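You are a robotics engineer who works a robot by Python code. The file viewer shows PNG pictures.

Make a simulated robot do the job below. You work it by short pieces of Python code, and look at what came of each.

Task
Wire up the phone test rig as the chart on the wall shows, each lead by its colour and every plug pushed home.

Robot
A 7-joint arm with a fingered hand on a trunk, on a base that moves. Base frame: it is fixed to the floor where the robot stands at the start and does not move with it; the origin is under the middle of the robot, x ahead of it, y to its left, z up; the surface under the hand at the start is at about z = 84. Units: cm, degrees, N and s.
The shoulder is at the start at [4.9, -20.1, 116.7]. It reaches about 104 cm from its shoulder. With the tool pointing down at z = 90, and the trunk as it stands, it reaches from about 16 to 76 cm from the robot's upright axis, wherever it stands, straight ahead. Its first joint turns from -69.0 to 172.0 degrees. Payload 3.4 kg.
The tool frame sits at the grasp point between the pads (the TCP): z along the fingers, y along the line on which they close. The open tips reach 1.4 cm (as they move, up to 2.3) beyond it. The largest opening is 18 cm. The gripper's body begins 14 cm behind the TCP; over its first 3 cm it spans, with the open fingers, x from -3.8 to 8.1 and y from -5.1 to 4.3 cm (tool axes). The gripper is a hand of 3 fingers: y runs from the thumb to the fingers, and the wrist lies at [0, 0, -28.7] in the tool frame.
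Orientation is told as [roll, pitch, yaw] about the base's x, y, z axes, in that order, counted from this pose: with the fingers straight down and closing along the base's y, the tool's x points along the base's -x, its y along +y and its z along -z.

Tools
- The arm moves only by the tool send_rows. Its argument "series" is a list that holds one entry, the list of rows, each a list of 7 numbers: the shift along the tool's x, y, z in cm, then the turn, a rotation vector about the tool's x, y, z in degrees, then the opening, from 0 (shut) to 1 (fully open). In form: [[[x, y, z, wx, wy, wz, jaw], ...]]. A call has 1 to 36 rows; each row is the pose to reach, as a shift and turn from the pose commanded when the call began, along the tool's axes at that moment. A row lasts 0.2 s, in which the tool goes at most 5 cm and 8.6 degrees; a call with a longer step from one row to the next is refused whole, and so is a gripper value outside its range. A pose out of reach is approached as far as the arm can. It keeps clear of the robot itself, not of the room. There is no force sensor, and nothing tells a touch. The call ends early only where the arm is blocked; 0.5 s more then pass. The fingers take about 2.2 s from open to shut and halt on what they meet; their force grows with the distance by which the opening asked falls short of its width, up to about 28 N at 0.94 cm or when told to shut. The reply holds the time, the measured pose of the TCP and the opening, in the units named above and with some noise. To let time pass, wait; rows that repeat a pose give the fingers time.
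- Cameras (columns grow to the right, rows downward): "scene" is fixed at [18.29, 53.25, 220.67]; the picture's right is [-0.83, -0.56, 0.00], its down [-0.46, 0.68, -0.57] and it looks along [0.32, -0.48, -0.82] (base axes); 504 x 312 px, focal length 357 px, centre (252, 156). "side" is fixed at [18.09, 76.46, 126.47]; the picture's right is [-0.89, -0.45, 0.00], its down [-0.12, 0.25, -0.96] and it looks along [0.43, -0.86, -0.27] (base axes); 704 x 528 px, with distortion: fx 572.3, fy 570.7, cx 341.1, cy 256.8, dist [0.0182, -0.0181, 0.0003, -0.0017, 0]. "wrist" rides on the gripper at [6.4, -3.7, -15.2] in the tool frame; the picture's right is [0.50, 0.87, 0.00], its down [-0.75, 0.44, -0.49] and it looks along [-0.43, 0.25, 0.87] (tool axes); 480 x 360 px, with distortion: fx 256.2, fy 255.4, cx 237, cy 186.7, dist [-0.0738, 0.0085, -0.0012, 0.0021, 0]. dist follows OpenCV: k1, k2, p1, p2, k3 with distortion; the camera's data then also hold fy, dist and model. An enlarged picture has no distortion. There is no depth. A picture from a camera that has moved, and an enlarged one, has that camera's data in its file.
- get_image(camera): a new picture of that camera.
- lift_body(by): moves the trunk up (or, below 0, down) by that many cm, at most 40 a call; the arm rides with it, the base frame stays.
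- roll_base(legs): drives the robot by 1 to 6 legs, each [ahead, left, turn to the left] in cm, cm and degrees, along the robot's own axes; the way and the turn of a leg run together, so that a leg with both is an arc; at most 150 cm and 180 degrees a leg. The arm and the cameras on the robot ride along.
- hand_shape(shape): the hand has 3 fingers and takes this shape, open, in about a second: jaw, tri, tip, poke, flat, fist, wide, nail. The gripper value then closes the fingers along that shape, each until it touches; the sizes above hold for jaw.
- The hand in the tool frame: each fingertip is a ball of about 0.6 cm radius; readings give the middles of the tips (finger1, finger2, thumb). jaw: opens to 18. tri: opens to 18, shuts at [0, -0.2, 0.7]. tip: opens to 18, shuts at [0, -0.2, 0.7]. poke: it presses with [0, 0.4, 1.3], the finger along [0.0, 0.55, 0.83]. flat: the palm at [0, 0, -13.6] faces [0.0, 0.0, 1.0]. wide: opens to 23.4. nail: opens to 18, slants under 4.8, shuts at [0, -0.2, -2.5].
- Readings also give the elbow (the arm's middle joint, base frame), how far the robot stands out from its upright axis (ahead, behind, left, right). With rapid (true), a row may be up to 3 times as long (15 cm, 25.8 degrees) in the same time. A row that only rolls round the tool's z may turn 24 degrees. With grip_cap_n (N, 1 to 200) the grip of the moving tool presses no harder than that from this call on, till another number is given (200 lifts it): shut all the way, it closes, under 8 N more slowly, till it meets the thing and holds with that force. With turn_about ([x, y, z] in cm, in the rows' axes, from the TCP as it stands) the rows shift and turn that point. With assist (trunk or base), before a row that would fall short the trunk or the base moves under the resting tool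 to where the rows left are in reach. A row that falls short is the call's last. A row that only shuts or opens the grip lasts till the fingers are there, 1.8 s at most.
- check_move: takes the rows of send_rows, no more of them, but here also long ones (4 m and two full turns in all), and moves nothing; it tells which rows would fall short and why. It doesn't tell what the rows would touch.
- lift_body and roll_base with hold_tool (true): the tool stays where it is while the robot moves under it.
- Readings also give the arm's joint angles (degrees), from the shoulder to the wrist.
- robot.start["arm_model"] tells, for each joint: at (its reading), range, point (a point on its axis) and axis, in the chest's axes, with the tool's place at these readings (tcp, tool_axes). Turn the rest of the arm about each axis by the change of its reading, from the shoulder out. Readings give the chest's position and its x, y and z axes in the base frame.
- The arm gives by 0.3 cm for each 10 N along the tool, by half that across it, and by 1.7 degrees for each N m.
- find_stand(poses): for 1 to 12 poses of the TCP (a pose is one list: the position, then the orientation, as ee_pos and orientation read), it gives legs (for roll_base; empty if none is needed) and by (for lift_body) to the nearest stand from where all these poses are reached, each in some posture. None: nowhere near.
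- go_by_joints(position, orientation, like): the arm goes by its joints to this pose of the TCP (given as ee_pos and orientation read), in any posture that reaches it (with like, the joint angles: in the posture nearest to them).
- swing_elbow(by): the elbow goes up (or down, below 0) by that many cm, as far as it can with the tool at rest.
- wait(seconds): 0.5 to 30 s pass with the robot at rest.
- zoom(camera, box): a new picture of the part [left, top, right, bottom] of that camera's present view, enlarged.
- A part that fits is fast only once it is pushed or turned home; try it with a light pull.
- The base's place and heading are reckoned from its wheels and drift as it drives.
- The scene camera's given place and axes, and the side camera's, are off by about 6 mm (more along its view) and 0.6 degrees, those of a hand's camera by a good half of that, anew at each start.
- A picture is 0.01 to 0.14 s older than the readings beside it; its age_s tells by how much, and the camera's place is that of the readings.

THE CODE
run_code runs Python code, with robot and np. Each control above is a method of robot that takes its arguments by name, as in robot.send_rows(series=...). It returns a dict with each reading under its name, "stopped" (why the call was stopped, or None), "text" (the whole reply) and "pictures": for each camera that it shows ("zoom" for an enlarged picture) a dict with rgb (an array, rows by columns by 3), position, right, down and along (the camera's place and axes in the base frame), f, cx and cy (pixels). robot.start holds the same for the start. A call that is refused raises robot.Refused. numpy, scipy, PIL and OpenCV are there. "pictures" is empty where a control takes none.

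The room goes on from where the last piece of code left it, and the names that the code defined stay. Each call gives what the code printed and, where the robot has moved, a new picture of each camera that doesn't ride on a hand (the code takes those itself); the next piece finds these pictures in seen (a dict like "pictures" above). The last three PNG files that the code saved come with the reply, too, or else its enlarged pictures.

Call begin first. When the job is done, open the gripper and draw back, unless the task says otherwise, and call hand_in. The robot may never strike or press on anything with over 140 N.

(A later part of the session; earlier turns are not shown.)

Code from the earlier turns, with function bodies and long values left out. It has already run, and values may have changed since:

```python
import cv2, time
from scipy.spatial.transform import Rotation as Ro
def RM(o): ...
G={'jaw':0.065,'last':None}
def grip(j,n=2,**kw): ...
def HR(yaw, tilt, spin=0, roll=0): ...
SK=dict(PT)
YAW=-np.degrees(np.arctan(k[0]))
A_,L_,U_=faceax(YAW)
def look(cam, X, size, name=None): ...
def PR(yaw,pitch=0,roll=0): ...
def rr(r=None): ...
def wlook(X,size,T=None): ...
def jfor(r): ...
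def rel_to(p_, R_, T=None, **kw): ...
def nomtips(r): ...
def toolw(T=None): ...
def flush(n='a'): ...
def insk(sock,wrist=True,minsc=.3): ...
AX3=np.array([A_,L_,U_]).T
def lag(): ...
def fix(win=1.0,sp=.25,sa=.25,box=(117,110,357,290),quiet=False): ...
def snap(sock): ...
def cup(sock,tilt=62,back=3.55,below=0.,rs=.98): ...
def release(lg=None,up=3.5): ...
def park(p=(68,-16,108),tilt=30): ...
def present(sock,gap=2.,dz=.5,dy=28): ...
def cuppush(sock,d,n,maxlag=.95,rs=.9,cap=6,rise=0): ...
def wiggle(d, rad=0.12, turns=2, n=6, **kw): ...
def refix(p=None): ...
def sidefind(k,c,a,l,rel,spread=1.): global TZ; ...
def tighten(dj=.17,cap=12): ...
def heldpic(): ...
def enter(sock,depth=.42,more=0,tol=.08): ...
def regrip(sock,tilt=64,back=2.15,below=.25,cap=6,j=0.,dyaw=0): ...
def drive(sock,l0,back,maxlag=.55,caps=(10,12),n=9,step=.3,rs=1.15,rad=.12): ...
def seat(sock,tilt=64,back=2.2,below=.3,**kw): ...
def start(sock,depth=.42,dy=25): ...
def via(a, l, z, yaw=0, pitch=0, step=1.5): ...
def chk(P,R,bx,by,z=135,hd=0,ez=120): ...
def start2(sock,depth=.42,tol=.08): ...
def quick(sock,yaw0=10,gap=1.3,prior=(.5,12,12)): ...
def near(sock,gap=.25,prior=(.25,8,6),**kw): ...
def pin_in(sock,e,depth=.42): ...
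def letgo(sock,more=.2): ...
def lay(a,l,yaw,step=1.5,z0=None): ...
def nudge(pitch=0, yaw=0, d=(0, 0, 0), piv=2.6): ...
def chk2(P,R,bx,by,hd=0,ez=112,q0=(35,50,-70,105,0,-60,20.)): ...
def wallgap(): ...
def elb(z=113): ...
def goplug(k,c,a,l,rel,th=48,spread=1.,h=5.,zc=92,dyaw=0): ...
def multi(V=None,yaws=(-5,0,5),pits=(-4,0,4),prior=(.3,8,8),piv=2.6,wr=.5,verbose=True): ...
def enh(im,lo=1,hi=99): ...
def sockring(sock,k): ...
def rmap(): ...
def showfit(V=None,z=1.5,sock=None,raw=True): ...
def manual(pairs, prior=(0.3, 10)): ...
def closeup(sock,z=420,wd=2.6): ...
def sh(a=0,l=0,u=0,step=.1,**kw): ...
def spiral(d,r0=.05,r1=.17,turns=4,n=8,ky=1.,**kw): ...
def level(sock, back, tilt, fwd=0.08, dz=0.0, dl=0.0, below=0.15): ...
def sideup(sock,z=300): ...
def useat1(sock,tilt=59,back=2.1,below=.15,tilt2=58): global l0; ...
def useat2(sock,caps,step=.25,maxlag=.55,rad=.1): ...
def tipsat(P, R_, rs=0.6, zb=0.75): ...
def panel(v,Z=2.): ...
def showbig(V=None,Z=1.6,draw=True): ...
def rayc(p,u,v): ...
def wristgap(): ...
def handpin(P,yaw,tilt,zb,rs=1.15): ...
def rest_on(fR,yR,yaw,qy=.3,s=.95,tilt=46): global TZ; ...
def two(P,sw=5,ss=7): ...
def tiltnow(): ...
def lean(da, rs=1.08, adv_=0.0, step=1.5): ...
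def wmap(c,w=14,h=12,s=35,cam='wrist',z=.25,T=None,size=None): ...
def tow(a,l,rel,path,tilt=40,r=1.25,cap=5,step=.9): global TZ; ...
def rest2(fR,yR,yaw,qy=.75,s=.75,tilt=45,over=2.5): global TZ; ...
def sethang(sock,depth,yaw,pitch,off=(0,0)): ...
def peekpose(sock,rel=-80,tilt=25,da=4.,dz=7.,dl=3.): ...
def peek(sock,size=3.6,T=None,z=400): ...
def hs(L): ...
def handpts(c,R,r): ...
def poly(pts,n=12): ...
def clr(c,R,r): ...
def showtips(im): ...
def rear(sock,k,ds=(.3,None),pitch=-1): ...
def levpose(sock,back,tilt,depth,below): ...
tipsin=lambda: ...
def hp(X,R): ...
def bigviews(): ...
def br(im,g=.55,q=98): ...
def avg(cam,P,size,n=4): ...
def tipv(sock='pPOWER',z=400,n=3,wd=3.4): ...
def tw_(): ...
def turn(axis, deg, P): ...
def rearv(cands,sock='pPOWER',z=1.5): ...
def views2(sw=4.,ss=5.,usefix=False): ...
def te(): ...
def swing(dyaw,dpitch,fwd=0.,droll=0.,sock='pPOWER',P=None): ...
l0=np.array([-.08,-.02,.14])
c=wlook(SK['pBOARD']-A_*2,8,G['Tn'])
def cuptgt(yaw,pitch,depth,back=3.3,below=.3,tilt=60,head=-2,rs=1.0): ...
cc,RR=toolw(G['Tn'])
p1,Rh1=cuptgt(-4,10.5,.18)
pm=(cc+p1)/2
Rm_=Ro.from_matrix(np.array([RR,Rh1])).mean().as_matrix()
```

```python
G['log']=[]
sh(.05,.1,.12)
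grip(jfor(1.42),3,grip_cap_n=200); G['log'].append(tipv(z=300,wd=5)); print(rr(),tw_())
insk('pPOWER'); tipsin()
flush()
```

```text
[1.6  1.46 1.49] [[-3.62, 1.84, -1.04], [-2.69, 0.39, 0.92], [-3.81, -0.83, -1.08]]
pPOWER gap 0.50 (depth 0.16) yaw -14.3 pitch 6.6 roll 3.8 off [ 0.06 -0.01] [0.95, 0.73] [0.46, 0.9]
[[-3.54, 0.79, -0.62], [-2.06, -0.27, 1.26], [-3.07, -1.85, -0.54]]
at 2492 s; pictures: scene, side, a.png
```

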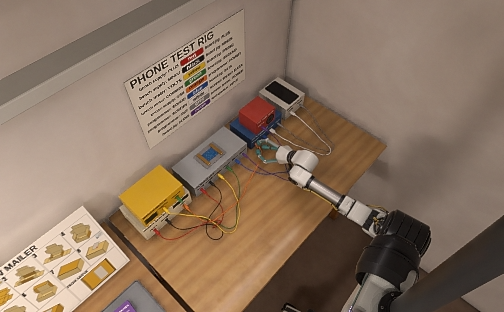

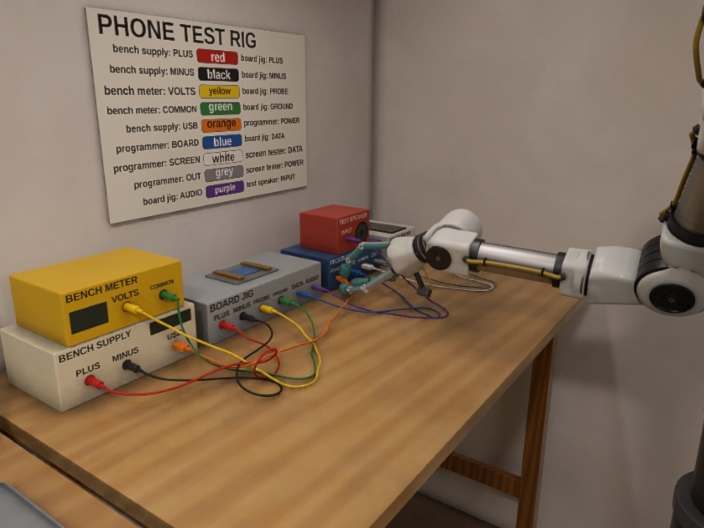

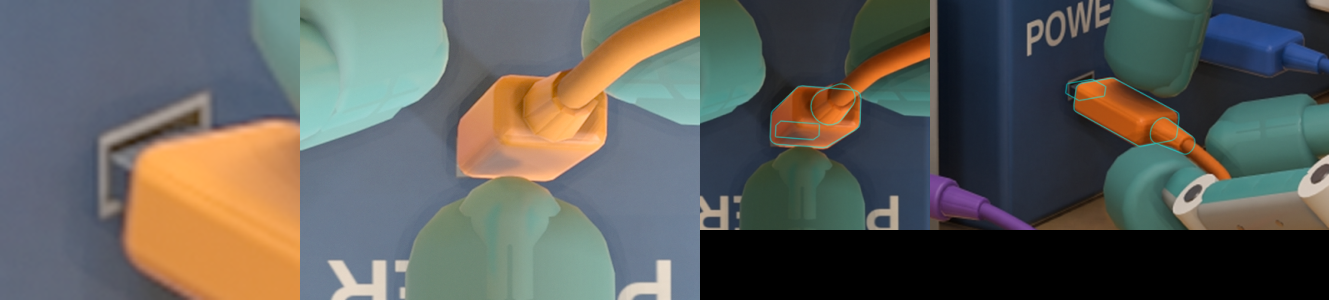

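```python
G['log']=[]
sh(.08,.05,0)
grip(jfor(1.0),3,grip_cap_n=3); G['log'].append(tipv(z=300,wd=5)); print(rr(),tw_())
insk('pPOWER'); tipsin()
flush()
```

```text
[1.1  0.97 0.99] [[-3.57, 1.41, -0.75], [-2.88, 0.43, 0.48], [-3.71, -0.42, -0.78]]
pPOWER gap 0.55 (depth 0.11) yaw -7.6 pitch 8.4 roll 1.1 off [ 0.02 -0.  ] [0.3, 0.48] [0.67, 0.69]
[[-3.23, 0.9, -0.21], [-2.25, 0.03, 0.91], [-3.14, -0.94, -0.22]]
at 2493 s; pictures: scene, side, a.png
```

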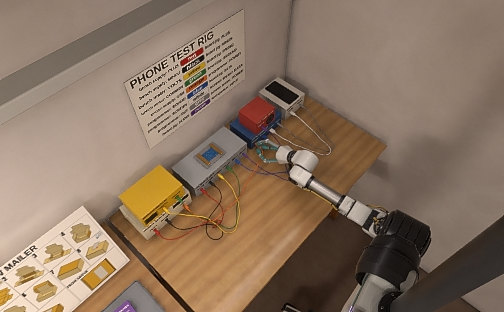

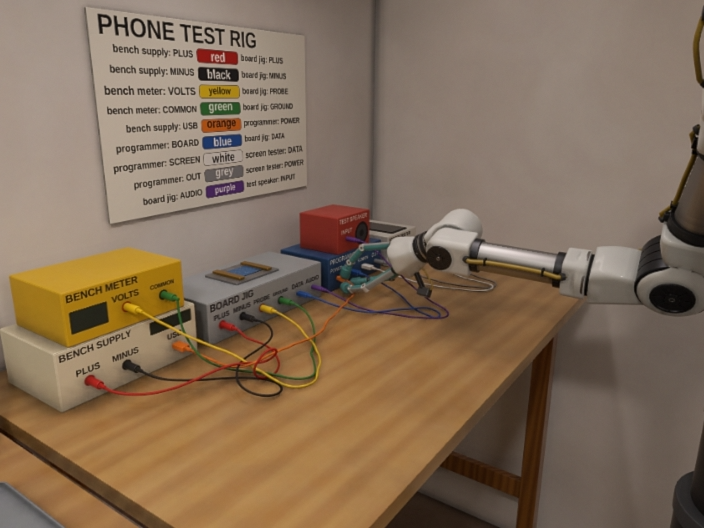

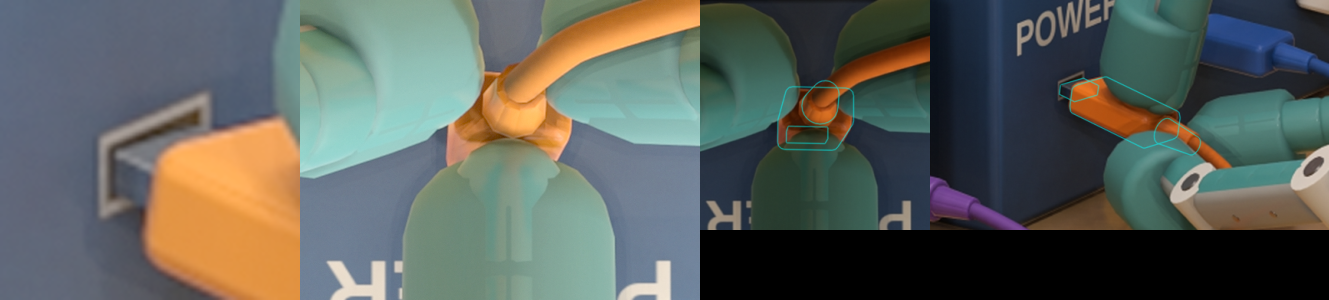

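```python
G['log']=[]
sh(.1,0,0); G['Tn']=fix(quiet=True)[0]
swing(6.5,-7.5,fwd=.08)
G['log'].append(tipv(z=330,wd=4.5)); print(rr(),tw_(),lag(),tiltnow(),np.array(G['last']['ee_pos'])-G['p'])
insk('pPOWER'); tipsin(); flush()
```

```text
new tilt 52.8 shift [ 0.08 -0.45  0.52] {'aud': 4.9, 'purL': 4.5, 'blC': 9.4, 'blL': 4.5, 'blA': 1.5, 'blR': 1.1, 'purR': -0.8, 'panel': 1.2}
[0.98 1.08 0.99] [[-3.58, 0.85, -0.37], [-2.48, 0.02, 0.83], [-3.52, -0.84, -0.33]] [-0.1  -0.04  0.15] 52.16156045895063 [-0.1  -0.01  0.02]
pPOWER gap 0.58 (depth 0.08) yaw -1.9 pitch 1.0 roll 1.1 off [0.   0.01] [0.2, 0.48] [0.41, 0.52]
[[-3.03, 0.72, -0.32], [-1.88, -0.05, 0.87], [-2.92, -0.97, -0.26]]
at 2496 s; pictures: scene, side, a.png
```

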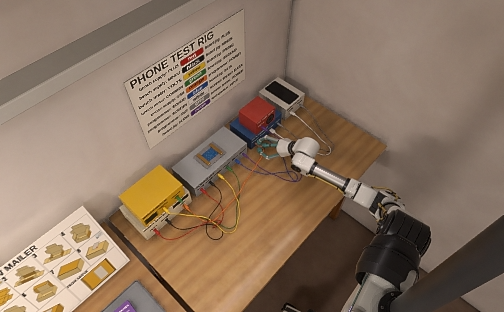

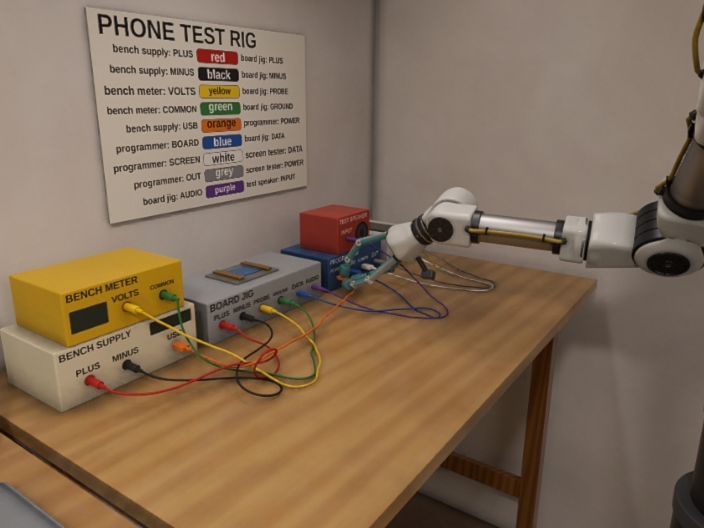

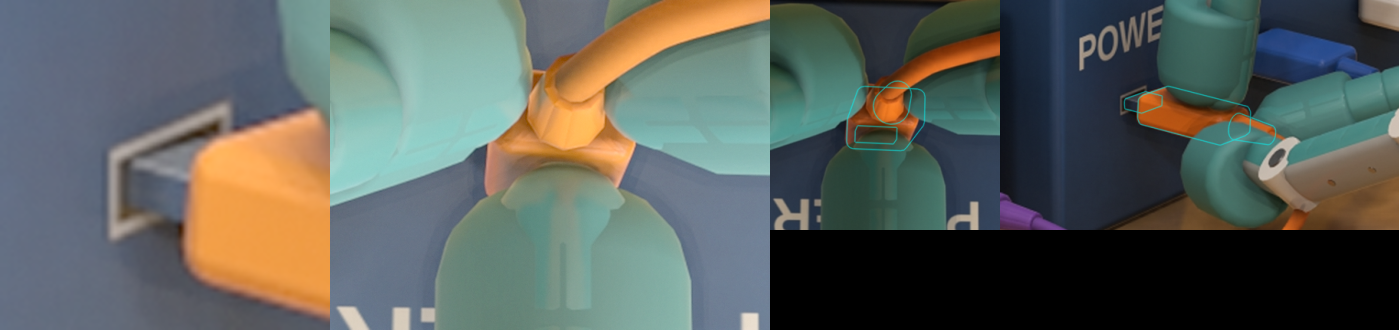

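```python
G['log']=[]; l0=lag()
for i in range(3):
    sh(.22,0,0,step=.11,grip_cap_n=6); im=tipv(z=300,wd=4.5); G['log'].append(im); lg=lag()-l0; print(rr(),tw_(),lg)
    if lg[0]<-.45: break
flush()
```

```text
[1.08 1.08 1.11] [[-3.43, 0.85, -0.6], [-2.28, 0.01, 0.76], [-3.39, -0.94, -0.47]] [-0.03 -0.01 -0.07]
[1.08 1.08 1.11] [[-3.39, 0.87, -0.62], [-2.25, 0.04, 0.74], [-3.35, -0.92, -0.49]] [-0.21  0.02 -0.08]
[1.28 1.08 1.11] [[-3.3, 1.11, -0.72], [-2.05, 0.09, 0.67], [-3.03, -0.9, -0.56]] [-0.24  0.07 -0.15]
at 2499 s; pictures: scene, side, a.png
```

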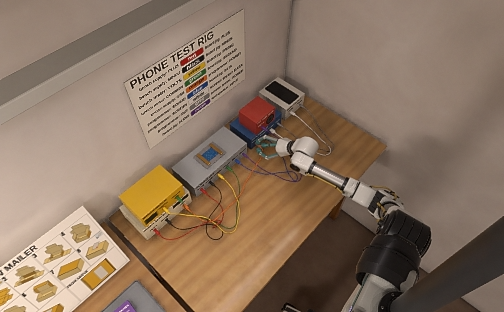

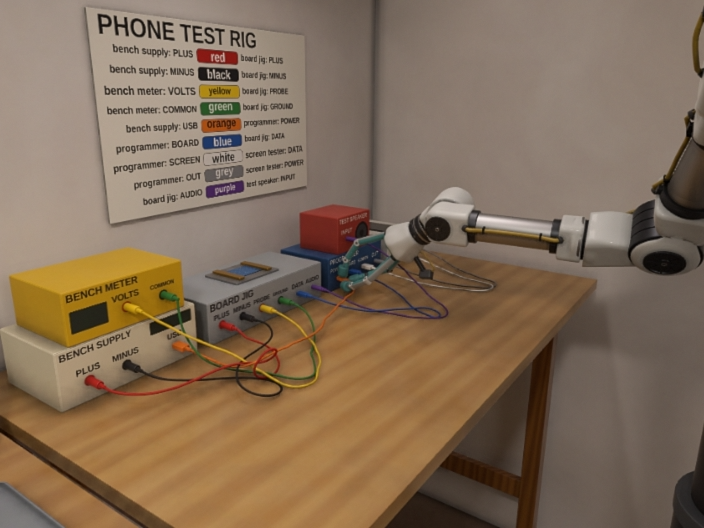

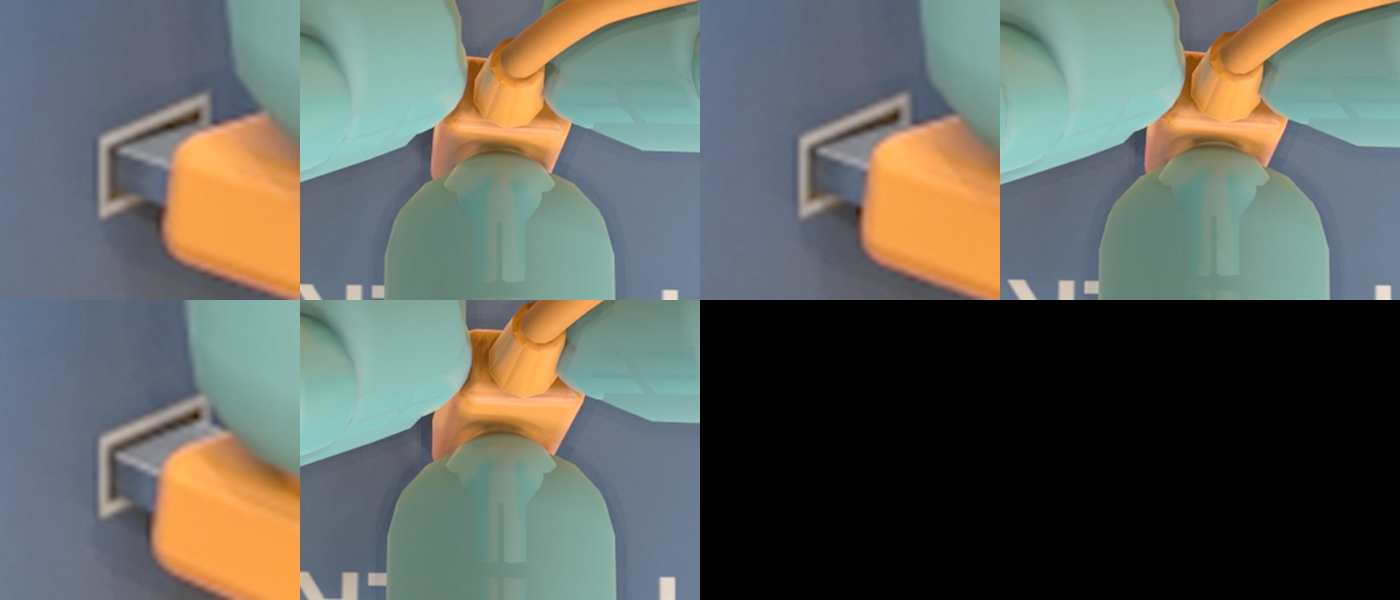

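```python
sh(-.25,0,.1,step=.12)
import linecache,re
ks=sorted([k for k in linecache.cache if re.fullmatch(r'code\d+',k)],key=lambda k:int(k[4:]))
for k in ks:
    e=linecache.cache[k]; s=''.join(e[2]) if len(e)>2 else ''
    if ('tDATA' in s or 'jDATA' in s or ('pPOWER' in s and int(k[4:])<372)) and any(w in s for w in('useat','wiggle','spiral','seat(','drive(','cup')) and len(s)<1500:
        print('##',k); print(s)
```

```text
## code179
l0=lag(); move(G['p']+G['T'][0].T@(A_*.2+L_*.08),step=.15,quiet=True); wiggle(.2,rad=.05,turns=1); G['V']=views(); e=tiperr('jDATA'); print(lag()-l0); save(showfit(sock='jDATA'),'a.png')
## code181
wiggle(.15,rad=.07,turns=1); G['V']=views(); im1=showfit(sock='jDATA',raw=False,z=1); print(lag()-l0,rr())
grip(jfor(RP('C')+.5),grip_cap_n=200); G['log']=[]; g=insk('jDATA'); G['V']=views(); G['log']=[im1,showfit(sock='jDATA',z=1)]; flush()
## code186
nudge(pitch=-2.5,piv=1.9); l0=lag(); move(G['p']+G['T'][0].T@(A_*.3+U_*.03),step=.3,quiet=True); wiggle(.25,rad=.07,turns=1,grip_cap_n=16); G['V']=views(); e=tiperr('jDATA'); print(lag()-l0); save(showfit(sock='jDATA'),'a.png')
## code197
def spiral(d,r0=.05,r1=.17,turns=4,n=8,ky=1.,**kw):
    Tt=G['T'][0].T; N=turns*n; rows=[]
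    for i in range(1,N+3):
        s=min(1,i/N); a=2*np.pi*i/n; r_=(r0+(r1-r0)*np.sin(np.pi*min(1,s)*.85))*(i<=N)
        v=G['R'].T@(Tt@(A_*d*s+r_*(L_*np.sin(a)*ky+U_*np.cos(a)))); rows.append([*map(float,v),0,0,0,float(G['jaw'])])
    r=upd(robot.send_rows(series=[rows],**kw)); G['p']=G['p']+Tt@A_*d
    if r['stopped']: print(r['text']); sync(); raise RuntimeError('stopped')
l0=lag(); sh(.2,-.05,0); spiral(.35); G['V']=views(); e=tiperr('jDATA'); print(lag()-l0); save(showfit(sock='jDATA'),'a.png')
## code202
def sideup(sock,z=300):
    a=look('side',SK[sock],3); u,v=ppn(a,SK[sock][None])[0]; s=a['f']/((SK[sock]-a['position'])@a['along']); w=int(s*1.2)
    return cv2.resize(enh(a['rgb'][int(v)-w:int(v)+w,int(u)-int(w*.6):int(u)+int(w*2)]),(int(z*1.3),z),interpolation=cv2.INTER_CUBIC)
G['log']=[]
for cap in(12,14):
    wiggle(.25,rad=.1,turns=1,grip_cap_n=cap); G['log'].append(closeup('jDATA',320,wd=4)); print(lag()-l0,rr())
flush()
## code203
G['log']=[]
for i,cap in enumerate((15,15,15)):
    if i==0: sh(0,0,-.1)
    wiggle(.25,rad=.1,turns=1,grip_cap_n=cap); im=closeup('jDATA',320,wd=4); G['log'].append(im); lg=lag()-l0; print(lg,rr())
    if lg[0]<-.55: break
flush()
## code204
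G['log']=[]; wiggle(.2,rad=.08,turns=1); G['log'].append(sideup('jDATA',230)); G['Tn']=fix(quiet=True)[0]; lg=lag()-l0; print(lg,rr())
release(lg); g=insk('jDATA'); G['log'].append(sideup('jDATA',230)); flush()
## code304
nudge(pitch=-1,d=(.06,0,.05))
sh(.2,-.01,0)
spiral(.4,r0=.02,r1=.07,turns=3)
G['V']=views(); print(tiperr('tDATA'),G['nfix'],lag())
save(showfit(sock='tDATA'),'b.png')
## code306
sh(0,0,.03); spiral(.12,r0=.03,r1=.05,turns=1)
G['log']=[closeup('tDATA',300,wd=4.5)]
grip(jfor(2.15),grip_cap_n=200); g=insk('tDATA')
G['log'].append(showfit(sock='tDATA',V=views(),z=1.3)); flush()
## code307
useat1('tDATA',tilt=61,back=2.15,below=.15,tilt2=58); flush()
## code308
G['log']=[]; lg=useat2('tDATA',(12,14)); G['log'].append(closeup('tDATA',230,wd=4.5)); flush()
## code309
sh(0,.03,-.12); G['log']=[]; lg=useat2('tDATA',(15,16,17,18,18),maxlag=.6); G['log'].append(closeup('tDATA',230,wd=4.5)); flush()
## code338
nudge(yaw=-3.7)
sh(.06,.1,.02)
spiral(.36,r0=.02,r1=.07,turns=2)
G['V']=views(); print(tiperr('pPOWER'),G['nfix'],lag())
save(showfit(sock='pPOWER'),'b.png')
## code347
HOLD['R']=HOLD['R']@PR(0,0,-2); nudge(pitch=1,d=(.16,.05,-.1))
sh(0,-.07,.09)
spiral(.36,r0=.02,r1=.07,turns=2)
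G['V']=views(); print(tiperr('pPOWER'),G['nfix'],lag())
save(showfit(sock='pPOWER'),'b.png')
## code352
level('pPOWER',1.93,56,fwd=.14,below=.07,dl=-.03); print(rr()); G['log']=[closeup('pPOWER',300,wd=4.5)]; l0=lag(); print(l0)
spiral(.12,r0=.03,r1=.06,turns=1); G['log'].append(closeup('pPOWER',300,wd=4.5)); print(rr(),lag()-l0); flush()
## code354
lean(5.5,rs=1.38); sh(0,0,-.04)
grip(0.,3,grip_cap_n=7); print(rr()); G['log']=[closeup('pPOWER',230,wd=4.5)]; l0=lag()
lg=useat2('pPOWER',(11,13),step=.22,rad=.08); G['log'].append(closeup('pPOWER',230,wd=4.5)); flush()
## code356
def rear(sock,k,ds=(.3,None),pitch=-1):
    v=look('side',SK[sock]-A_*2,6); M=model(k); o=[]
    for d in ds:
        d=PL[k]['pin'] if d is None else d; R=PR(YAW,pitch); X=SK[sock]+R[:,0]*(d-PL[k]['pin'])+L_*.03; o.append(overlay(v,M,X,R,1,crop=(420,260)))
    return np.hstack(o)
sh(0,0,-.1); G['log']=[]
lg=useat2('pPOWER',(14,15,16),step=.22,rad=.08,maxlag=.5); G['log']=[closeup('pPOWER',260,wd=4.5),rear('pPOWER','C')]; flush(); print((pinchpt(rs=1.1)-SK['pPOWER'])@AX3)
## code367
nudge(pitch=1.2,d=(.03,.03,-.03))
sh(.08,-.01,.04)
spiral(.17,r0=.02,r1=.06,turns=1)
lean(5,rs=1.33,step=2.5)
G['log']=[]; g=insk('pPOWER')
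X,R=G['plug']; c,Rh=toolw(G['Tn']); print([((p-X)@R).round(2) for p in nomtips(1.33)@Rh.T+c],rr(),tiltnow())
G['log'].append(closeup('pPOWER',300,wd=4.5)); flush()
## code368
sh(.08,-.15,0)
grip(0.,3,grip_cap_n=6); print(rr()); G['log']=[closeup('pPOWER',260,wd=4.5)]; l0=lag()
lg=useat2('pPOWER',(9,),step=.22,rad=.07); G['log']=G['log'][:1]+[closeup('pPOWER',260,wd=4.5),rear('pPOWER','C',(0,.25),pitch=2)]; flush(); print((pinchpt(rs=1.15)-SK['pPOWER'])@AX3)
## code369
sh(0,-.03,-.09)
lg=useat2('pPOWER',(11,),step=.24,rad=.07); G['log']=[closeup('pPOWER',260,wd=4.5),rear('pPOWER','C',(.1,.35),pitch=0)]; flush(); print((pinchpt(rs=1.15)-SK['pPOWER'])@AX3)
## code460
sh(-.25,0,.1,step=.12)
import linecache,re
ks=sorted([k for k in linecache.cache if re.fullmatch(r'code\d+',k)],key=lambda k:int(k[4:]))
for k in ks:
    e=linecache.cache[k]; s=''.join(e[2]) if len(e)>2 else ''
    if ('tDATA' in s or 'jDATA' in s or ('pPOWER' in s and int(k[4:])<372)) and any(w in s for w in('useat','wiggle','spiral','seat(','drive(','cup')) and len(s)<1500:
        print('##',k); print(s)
at 2500 s; pictures: scene, side
```

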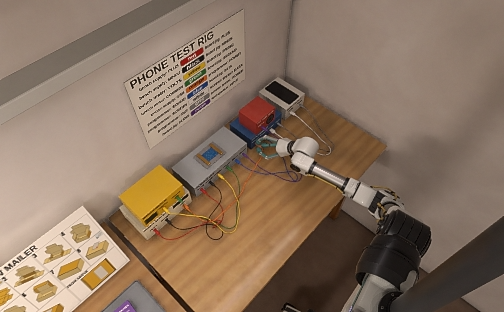

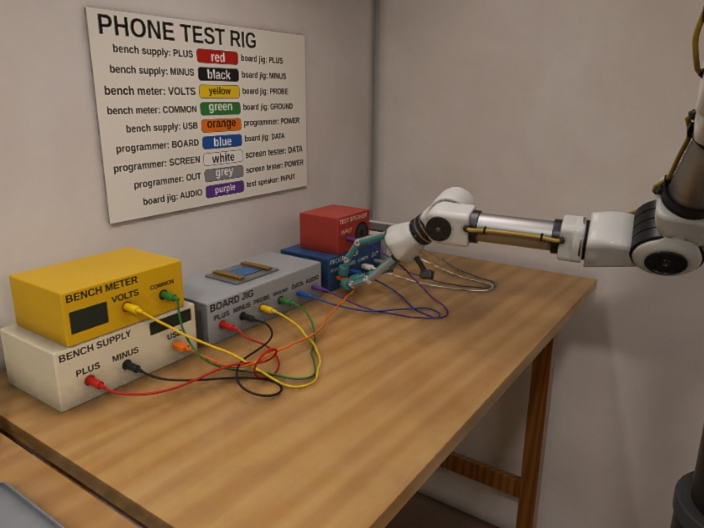

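```python
G['log']=[]
sh(0,-.05,.15,step=.1)
grip(0.,2,grip_cap_n=10); G['log'].append(tipv(z=330,wd=4.5)); print(rr(),tw_(),lag()-l0)
insk('pPOWER'); tipsin(); flush()
```

```text
[1.27 0.64 0.84] [[-3.36, 0.99, -0.43], [-2.52, 0.05, 0.75], [-3.15, -0.73, -0.04]] [-0.07  0.04 -0.05]
pPOWER gap 0.47 (depth 0.19) yaw -2.4 pitch 2.2 roll 0.5 off [-0.01 -0.02] [0.21, 0.42] [0.57, 0.46]
[[-2.94, 0.86, -0.29], [-2.02, -0.03, 0.87], [-2.65, -0.85, 0.11]]
at 2502 s; pictures: scene, side, a.png
```

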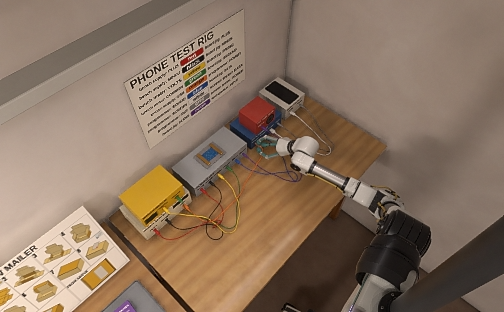

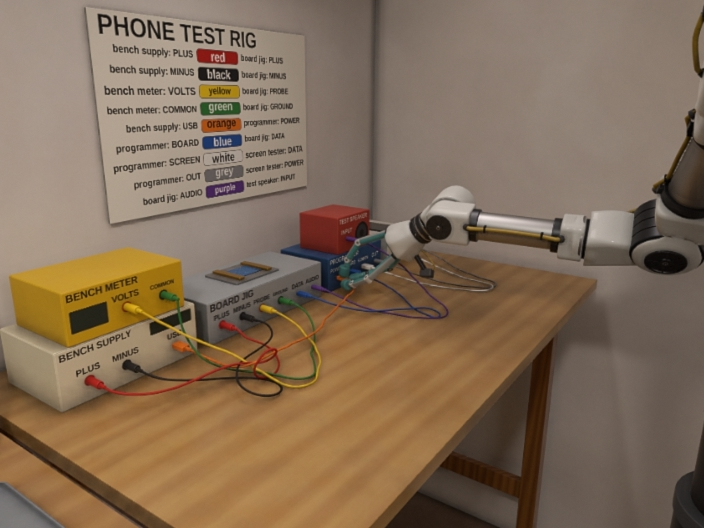

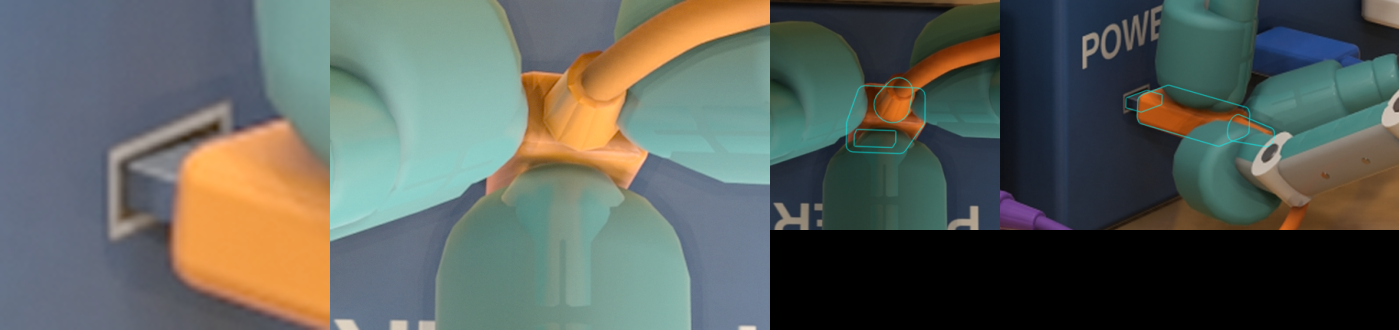

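```python
G['log']=[]
for cap in (14,16):
    wiggle(.25,rad=.08,turns=1,grip_cap_n=cap); G['log'].append(tipv(z=330,wd=4.5)); lg=lag()-l0; t=tw_(); print(cap,rr(),t,lg)
    if max(t[0][2],t[2][2])>.22 or lg[0]<-.6: break
flush()
```

```text
14 [1.27 0.31 0.72] [[-3.26, 1.01, -0.26], [-2.84, 0.09, 0.82], [-3.03, -0.59, 0.15]] [-0.22  0.07  0.12]
16 [1.38 0.28 0.59] [[-3.25, 1.04, -0.65], [-3.06, 0.29, 0.26], [-2.94, -0.44, 0.01]] [-0.38  0.11 -0.1 ]
at 2505 s; pictures: scene, side, a.png
```

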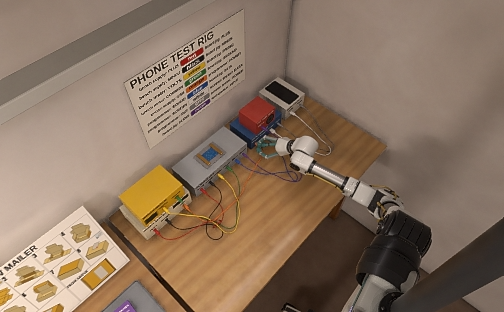

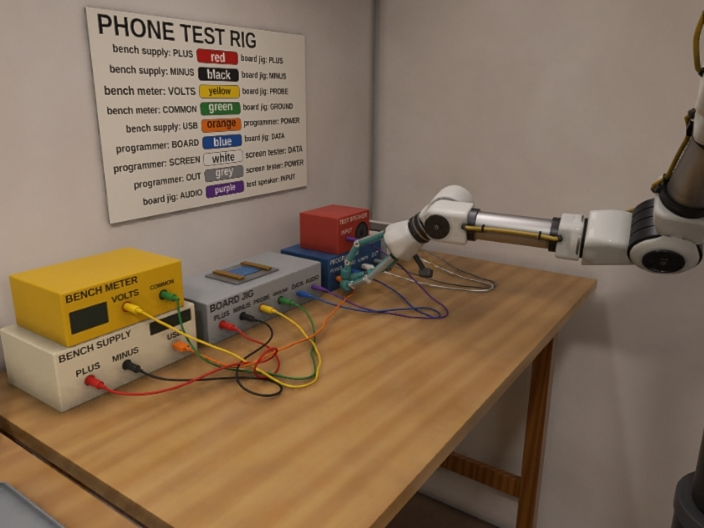

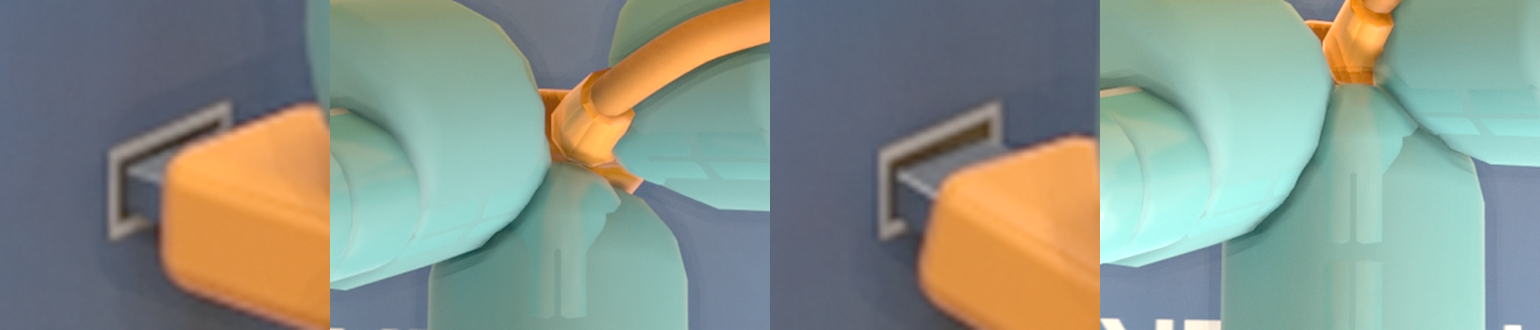

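```python
G['log']=[]
sh(-.28,-.05,.3,step=.2,grip_cap_n=6)
grip(jfor(1.7),3,grip_cap_n=200); G['log'].append(tipv(z=330,wd=5)); print(rr(),tw_())
insk('pPOWER'); tipsin()
flush()
```

```text
[1.91 1.8  1.66] [[-3.29, 1.63, -0.12], [-1.54, 0.05, 2.01], [-2.94, -1.51, -0.11]]
pPOWER gap 0.47 (depth 0.19) yaw -9.0 pitch 5.9 roll 2.3 off [0.04 0.01] [0.88, 0.58] [1.07, 0.38]
[[-3.02, 1.07, 0.18], [-0.84, -0.14, 2.15], [-2.19, -1.99, 0.24]]
at 2508 s; pictures: scene, side, a.png
```

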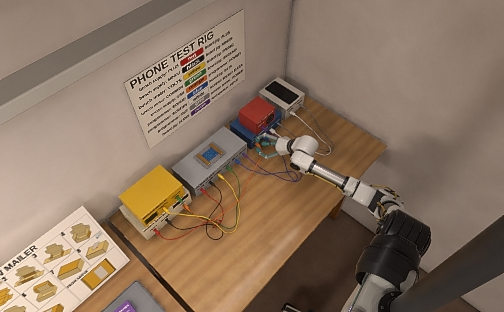

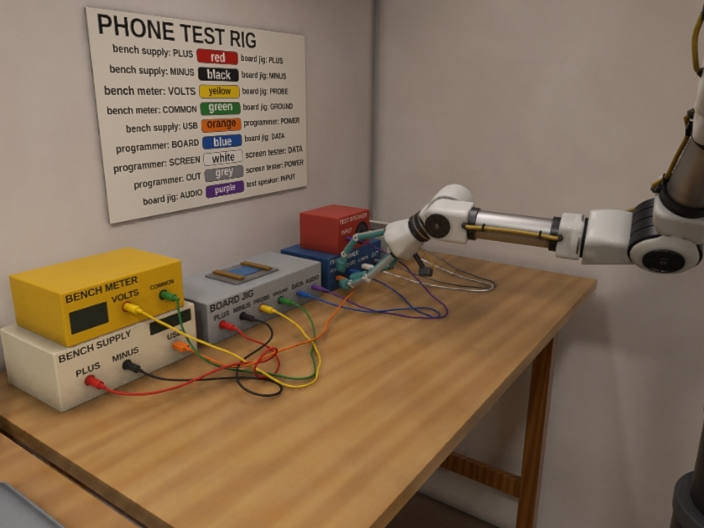

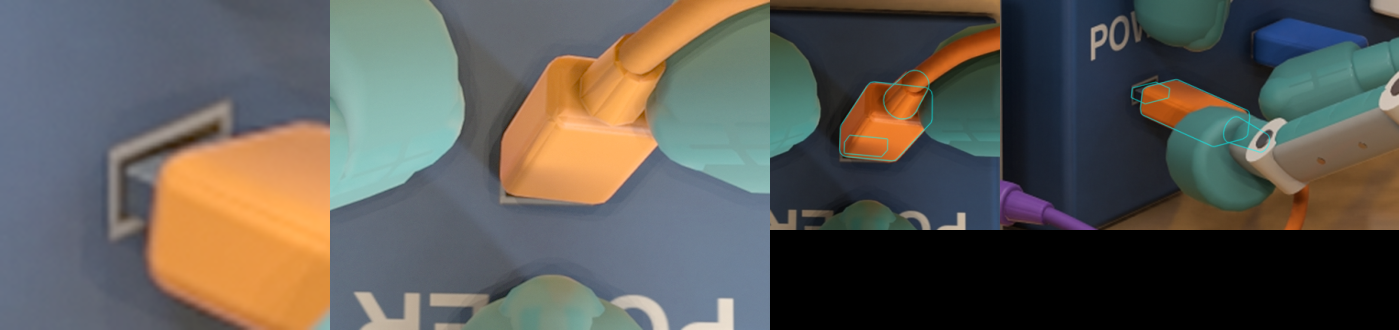

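```python
G['log']=[]
pA,RA=cuptgt(-10,6,.19,back=2.75,below=.42,tilt=59,head=0,rs=1.36)
rel_to(pA,RA,step=.2,astep=1.5); G['Tn']=fix(quiet=True)[0]; print(tw_())
pB,RB=cuptgt(-10,6,.19,back=2.27,below=.42,tilt=59,head=0,rs=1.36)
rel_to(pB,RB,step=.15,astep=1.5); G['Tn']=fix(quiet=True)[0]; print(tw_())
pC,RC=cuptgt(-3,6,.19,back=2.22,below=.42,tilt=59,head=0,rs=1.36)
rel_to(pC,RC,step=.12,astep=1.5); G['Tn']=fix(quiet=True)[0]; print(tw_(),(toolw(G['Tn'])[0]-pC)@AX3)
insk('pPOWER'); tipsin(); G['log'].append(tipv(z=330,wd=5)); flush()
```

```text
[[-3.19, 1.97, -0.84], [-1.82, 0.55, 1.37], [-3.11, -0.88, -0.91]]
[[-2.88, 2.02, -0.91], [-1.52, 0.49, 1.41], [-2.8, -0.95, -0.86]]
[[-2.56, 1.67, -0.9], [-1.17, 0.21, 1.45], [-2.43, -1.23, -0.84]] [0.19 0.04 0.  ]
pPOWER gap 0.47 (depth 0.19) yaw -8.1 pitch 11.2 roll 3.5 off [ 0.03 -0.01] [1.16, 0.62] [1.24, 0.92]
[[-2.42, 1.24, -0.41], [-0.41, 0.12, 1.66], [-1.88, -1.61, -0.28]]
at 2512 s; pictures: scene, side, a.png
```

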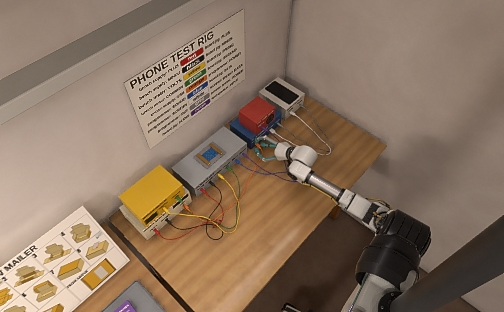

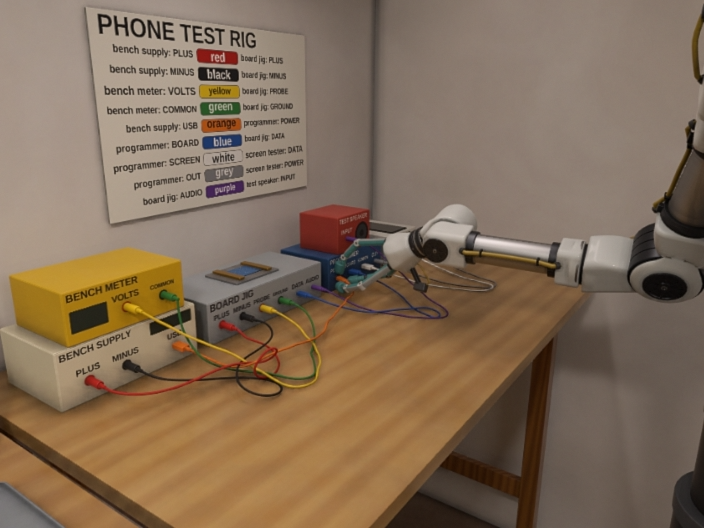

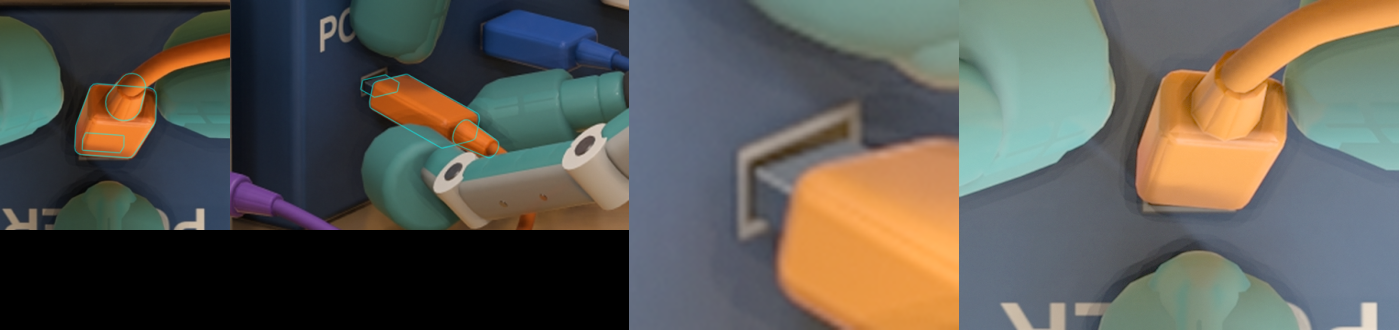

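```python
G['log']=[]
sh(-.36,-.03,-.3,step=.12)
grip(jfor(1.38),3,grip_cap_n=200); G['log'].append(tipv(z=330,wd=5)); print(rr(),tw_())
insk('pPOWER'); tipsin(); flush()
```

```text
[1.26 0.91 1.22] [[-2.78, 1.33, -0.78], [-2.12, 0.18, 0.51], [-2.82, -0.86, -0.87]]
pPOWER gap 0.54 (depth 0.12) yaw -2.9 pitch 9.7 roll -0.8 off [ 0.02 -0.01] [0.49, 0.3] [1.02, 0.74]
[[-2.39, 1.17, -0.27], [-1.47, 0.04, 0.87], [-2.33, -1.02, -0.4]]
at 2515 s; pictures: scene, side, a.png
```

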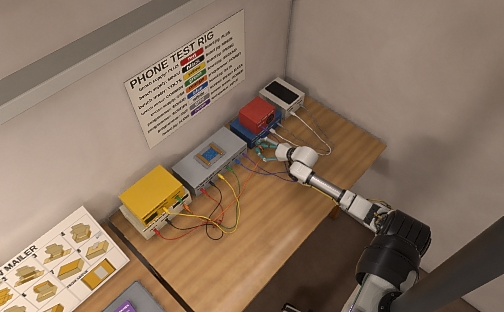

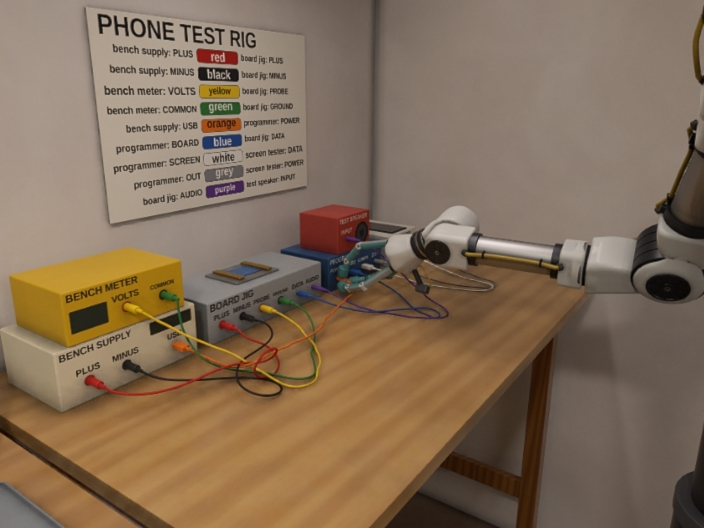

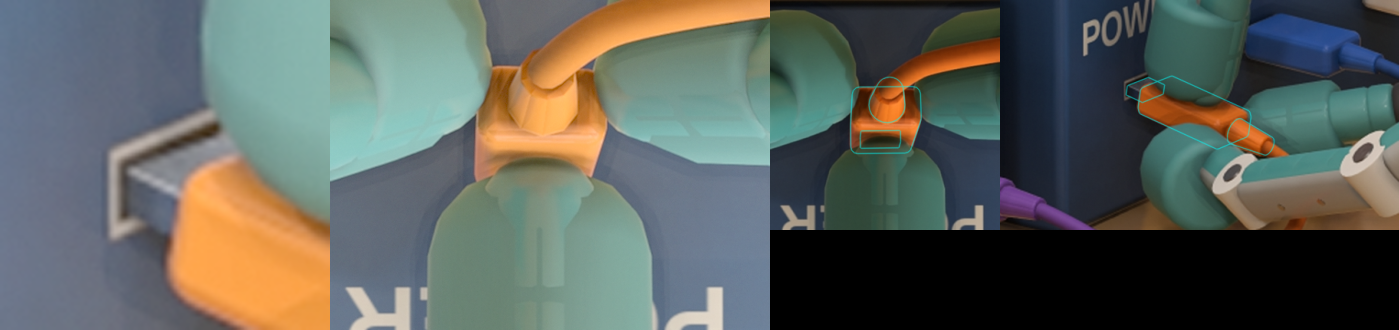

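```python
G['log']=[]
level('pPOWER',2.35,57,fwd=.15,below=.33,dl=.03)
G['log'].append(tipv(z=330,wd=4.5)); print(rr(),tw_(),lag(),tiltnow(),np.array(G['last']['ee_pos'])-G['p'])
insk('pPOWER'); tipsin(); flush()
```

```text
[1.29 1.15 1.22] [[-2.7, 1.19, -0.24], [-1.84, 0.01, 1.2], [-2.76, -1.03, -0.31]] [-0.09 -0.11  0.18] 56.24746156412594 [ 0.04 -0.17 -0.  ]
pPOWER gap 0.58 (depth 0.08) yaw -0.3 pitch 0.6 roll 0.4 off [-0.01  0.02] [0.51, 0.41] [0.48, 0.61]
[[-2.13, 1.19, -0.24], [-1.25, 0.01, 1.21], [-2.18, -1.04, -0.29]]
at 2515 s; pictures: scene, side, a.png
```

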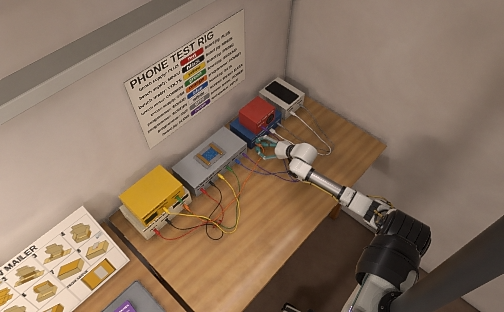

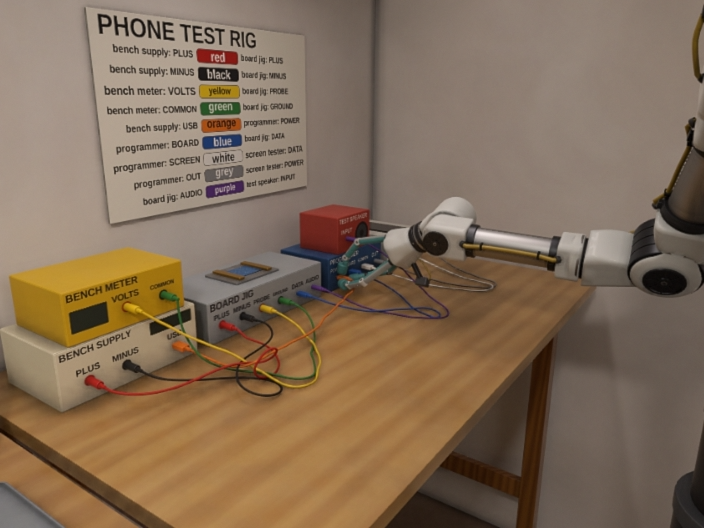

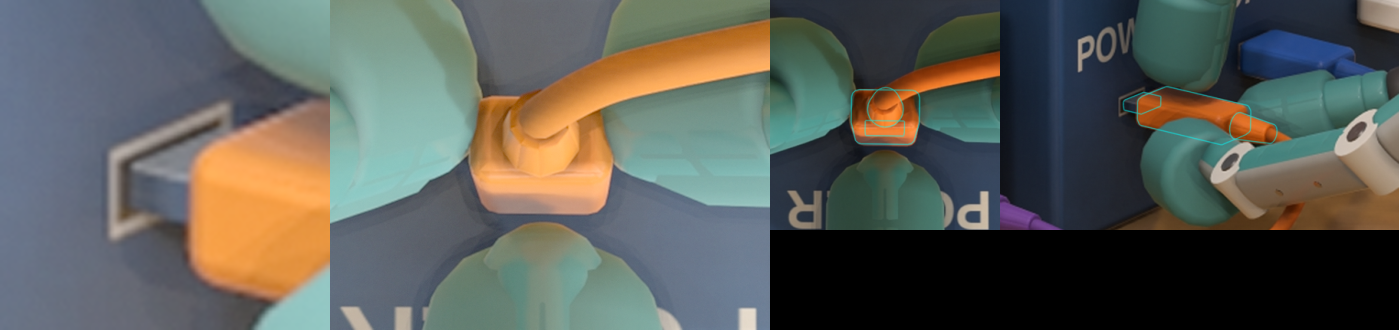

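```python
G['log']=[]; l0=lag(); G['jaw']=0.
sh(.15,0,-.08,step=.06,grip_cap_n=12)
wiggle(.25,rad=.08,turns=1,grip_cap_n=14); G['log'].append(tipv(z=330,wd=4.5)); lg=lag()-l0; t=tw_(); print(rr(),t,lg)
insk('pPOWER'); tipsin(); flush()
```

```text
[1.09 0.51 0.9 ] [[-2.35, 1.16, 0.07], [-2.04, 0.17, 0.79], [-2.44, -0.69, -0.05]] [-0.15  0.08  0.14]
pPOWER gap 0.54 (depth 0.12) yaw 0.7 pitch 1.5 roll -2.6 off [0.   0.01] [0.23, 0.04] [0.52, 0.16]
[[-1.8, 1.18, 0.18], [-1.48, 0.16, 0.85], [-1.91, -0.66, -0.02]]
at 2519 s; pictures: scene, side, a.png
```

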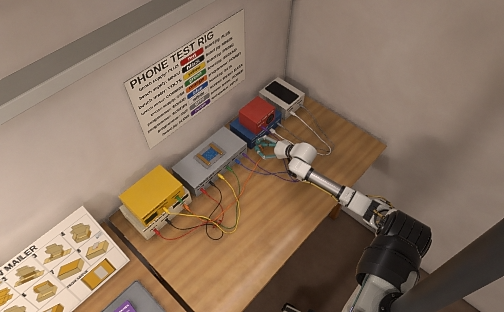

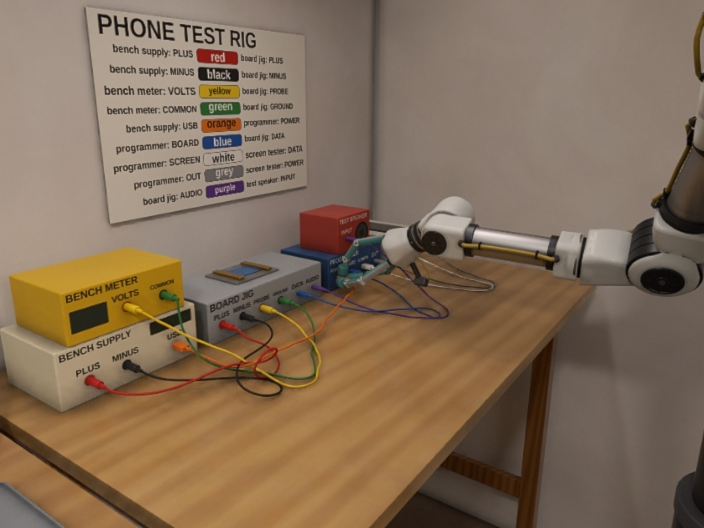

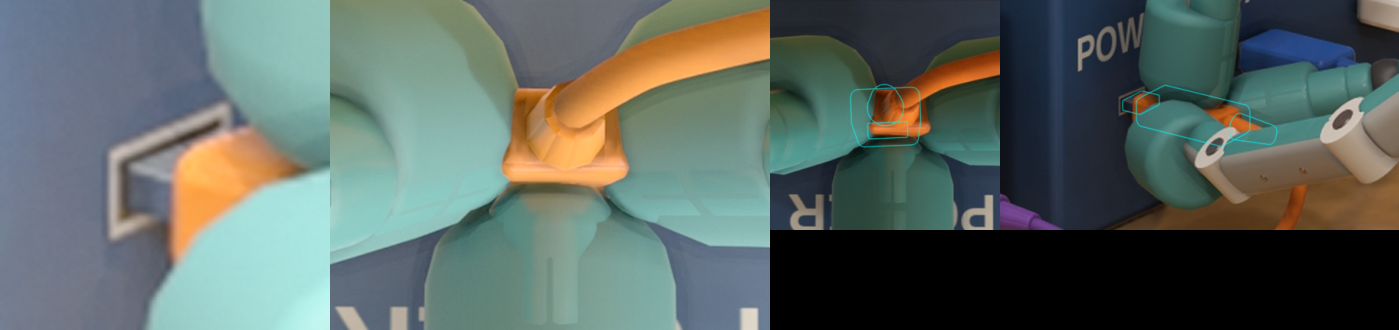

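```python
G['log']=[]
sh(.2,-.12,-.1,step=.13,grip_cap_n=15)
wiggle(.22,rad=.08,turns=1,grip_cap_n=16); G['log'].append(tipv(z=330,wd=4.5)); lg=lag()-l0; t=tw_(); print(rr(),t,lg)
G['log'].append(rearv([(.3,0,0),(.66,0,0)])); flush()
```

```text
[1.35 1.91 0.36] [[-1.5, 1.25, 0.64], [-3.86, 0.34, -1.2], [-2.19, -0.01, -0.28]] [-0.21  0.36 -0.28]
at 2521 s; pictures: scene, side, a.png
```

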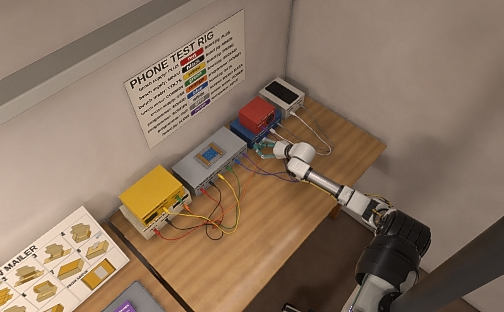

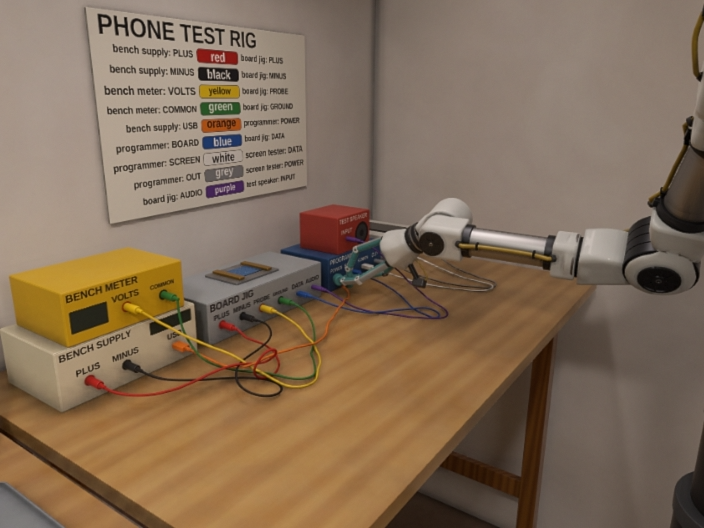

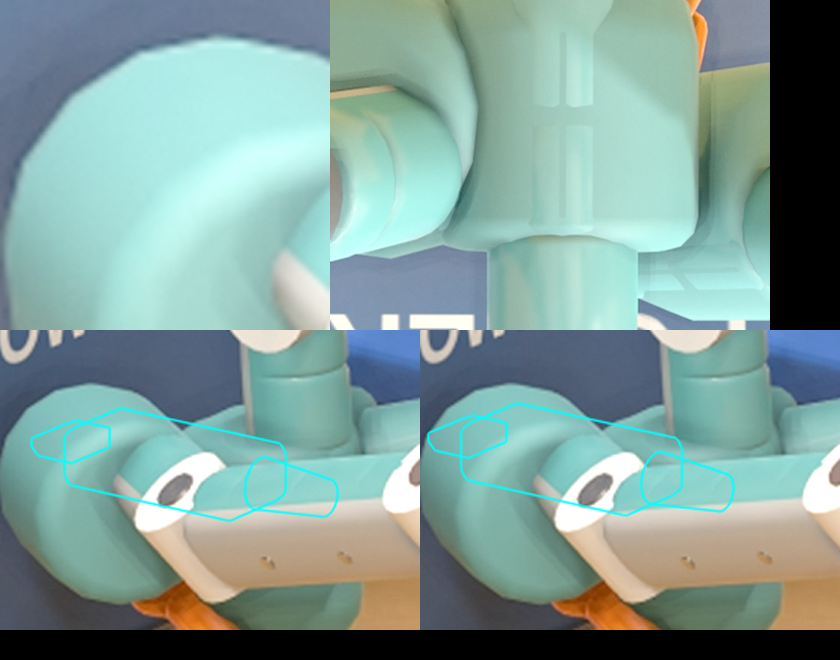

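```python
c=look('side',SK['pPOWER']-A_*2-U_*1.2,10); d=wlook(SK['pPOWER']-A_*2-U_*1.2,9,G['Tn'])
G['log']=[br(c['rgb'],.8),cv2.resize(br(d['rgb'],.8),(704,528))]; flush(); print(G['last']['fingertips'])
```

```text
[[-0.31, 1.31, 0.48], [1.7, -0.88, -0.48], [0.06, -0.35, 0.41]]
at 2521 s; pictures: a.png
```

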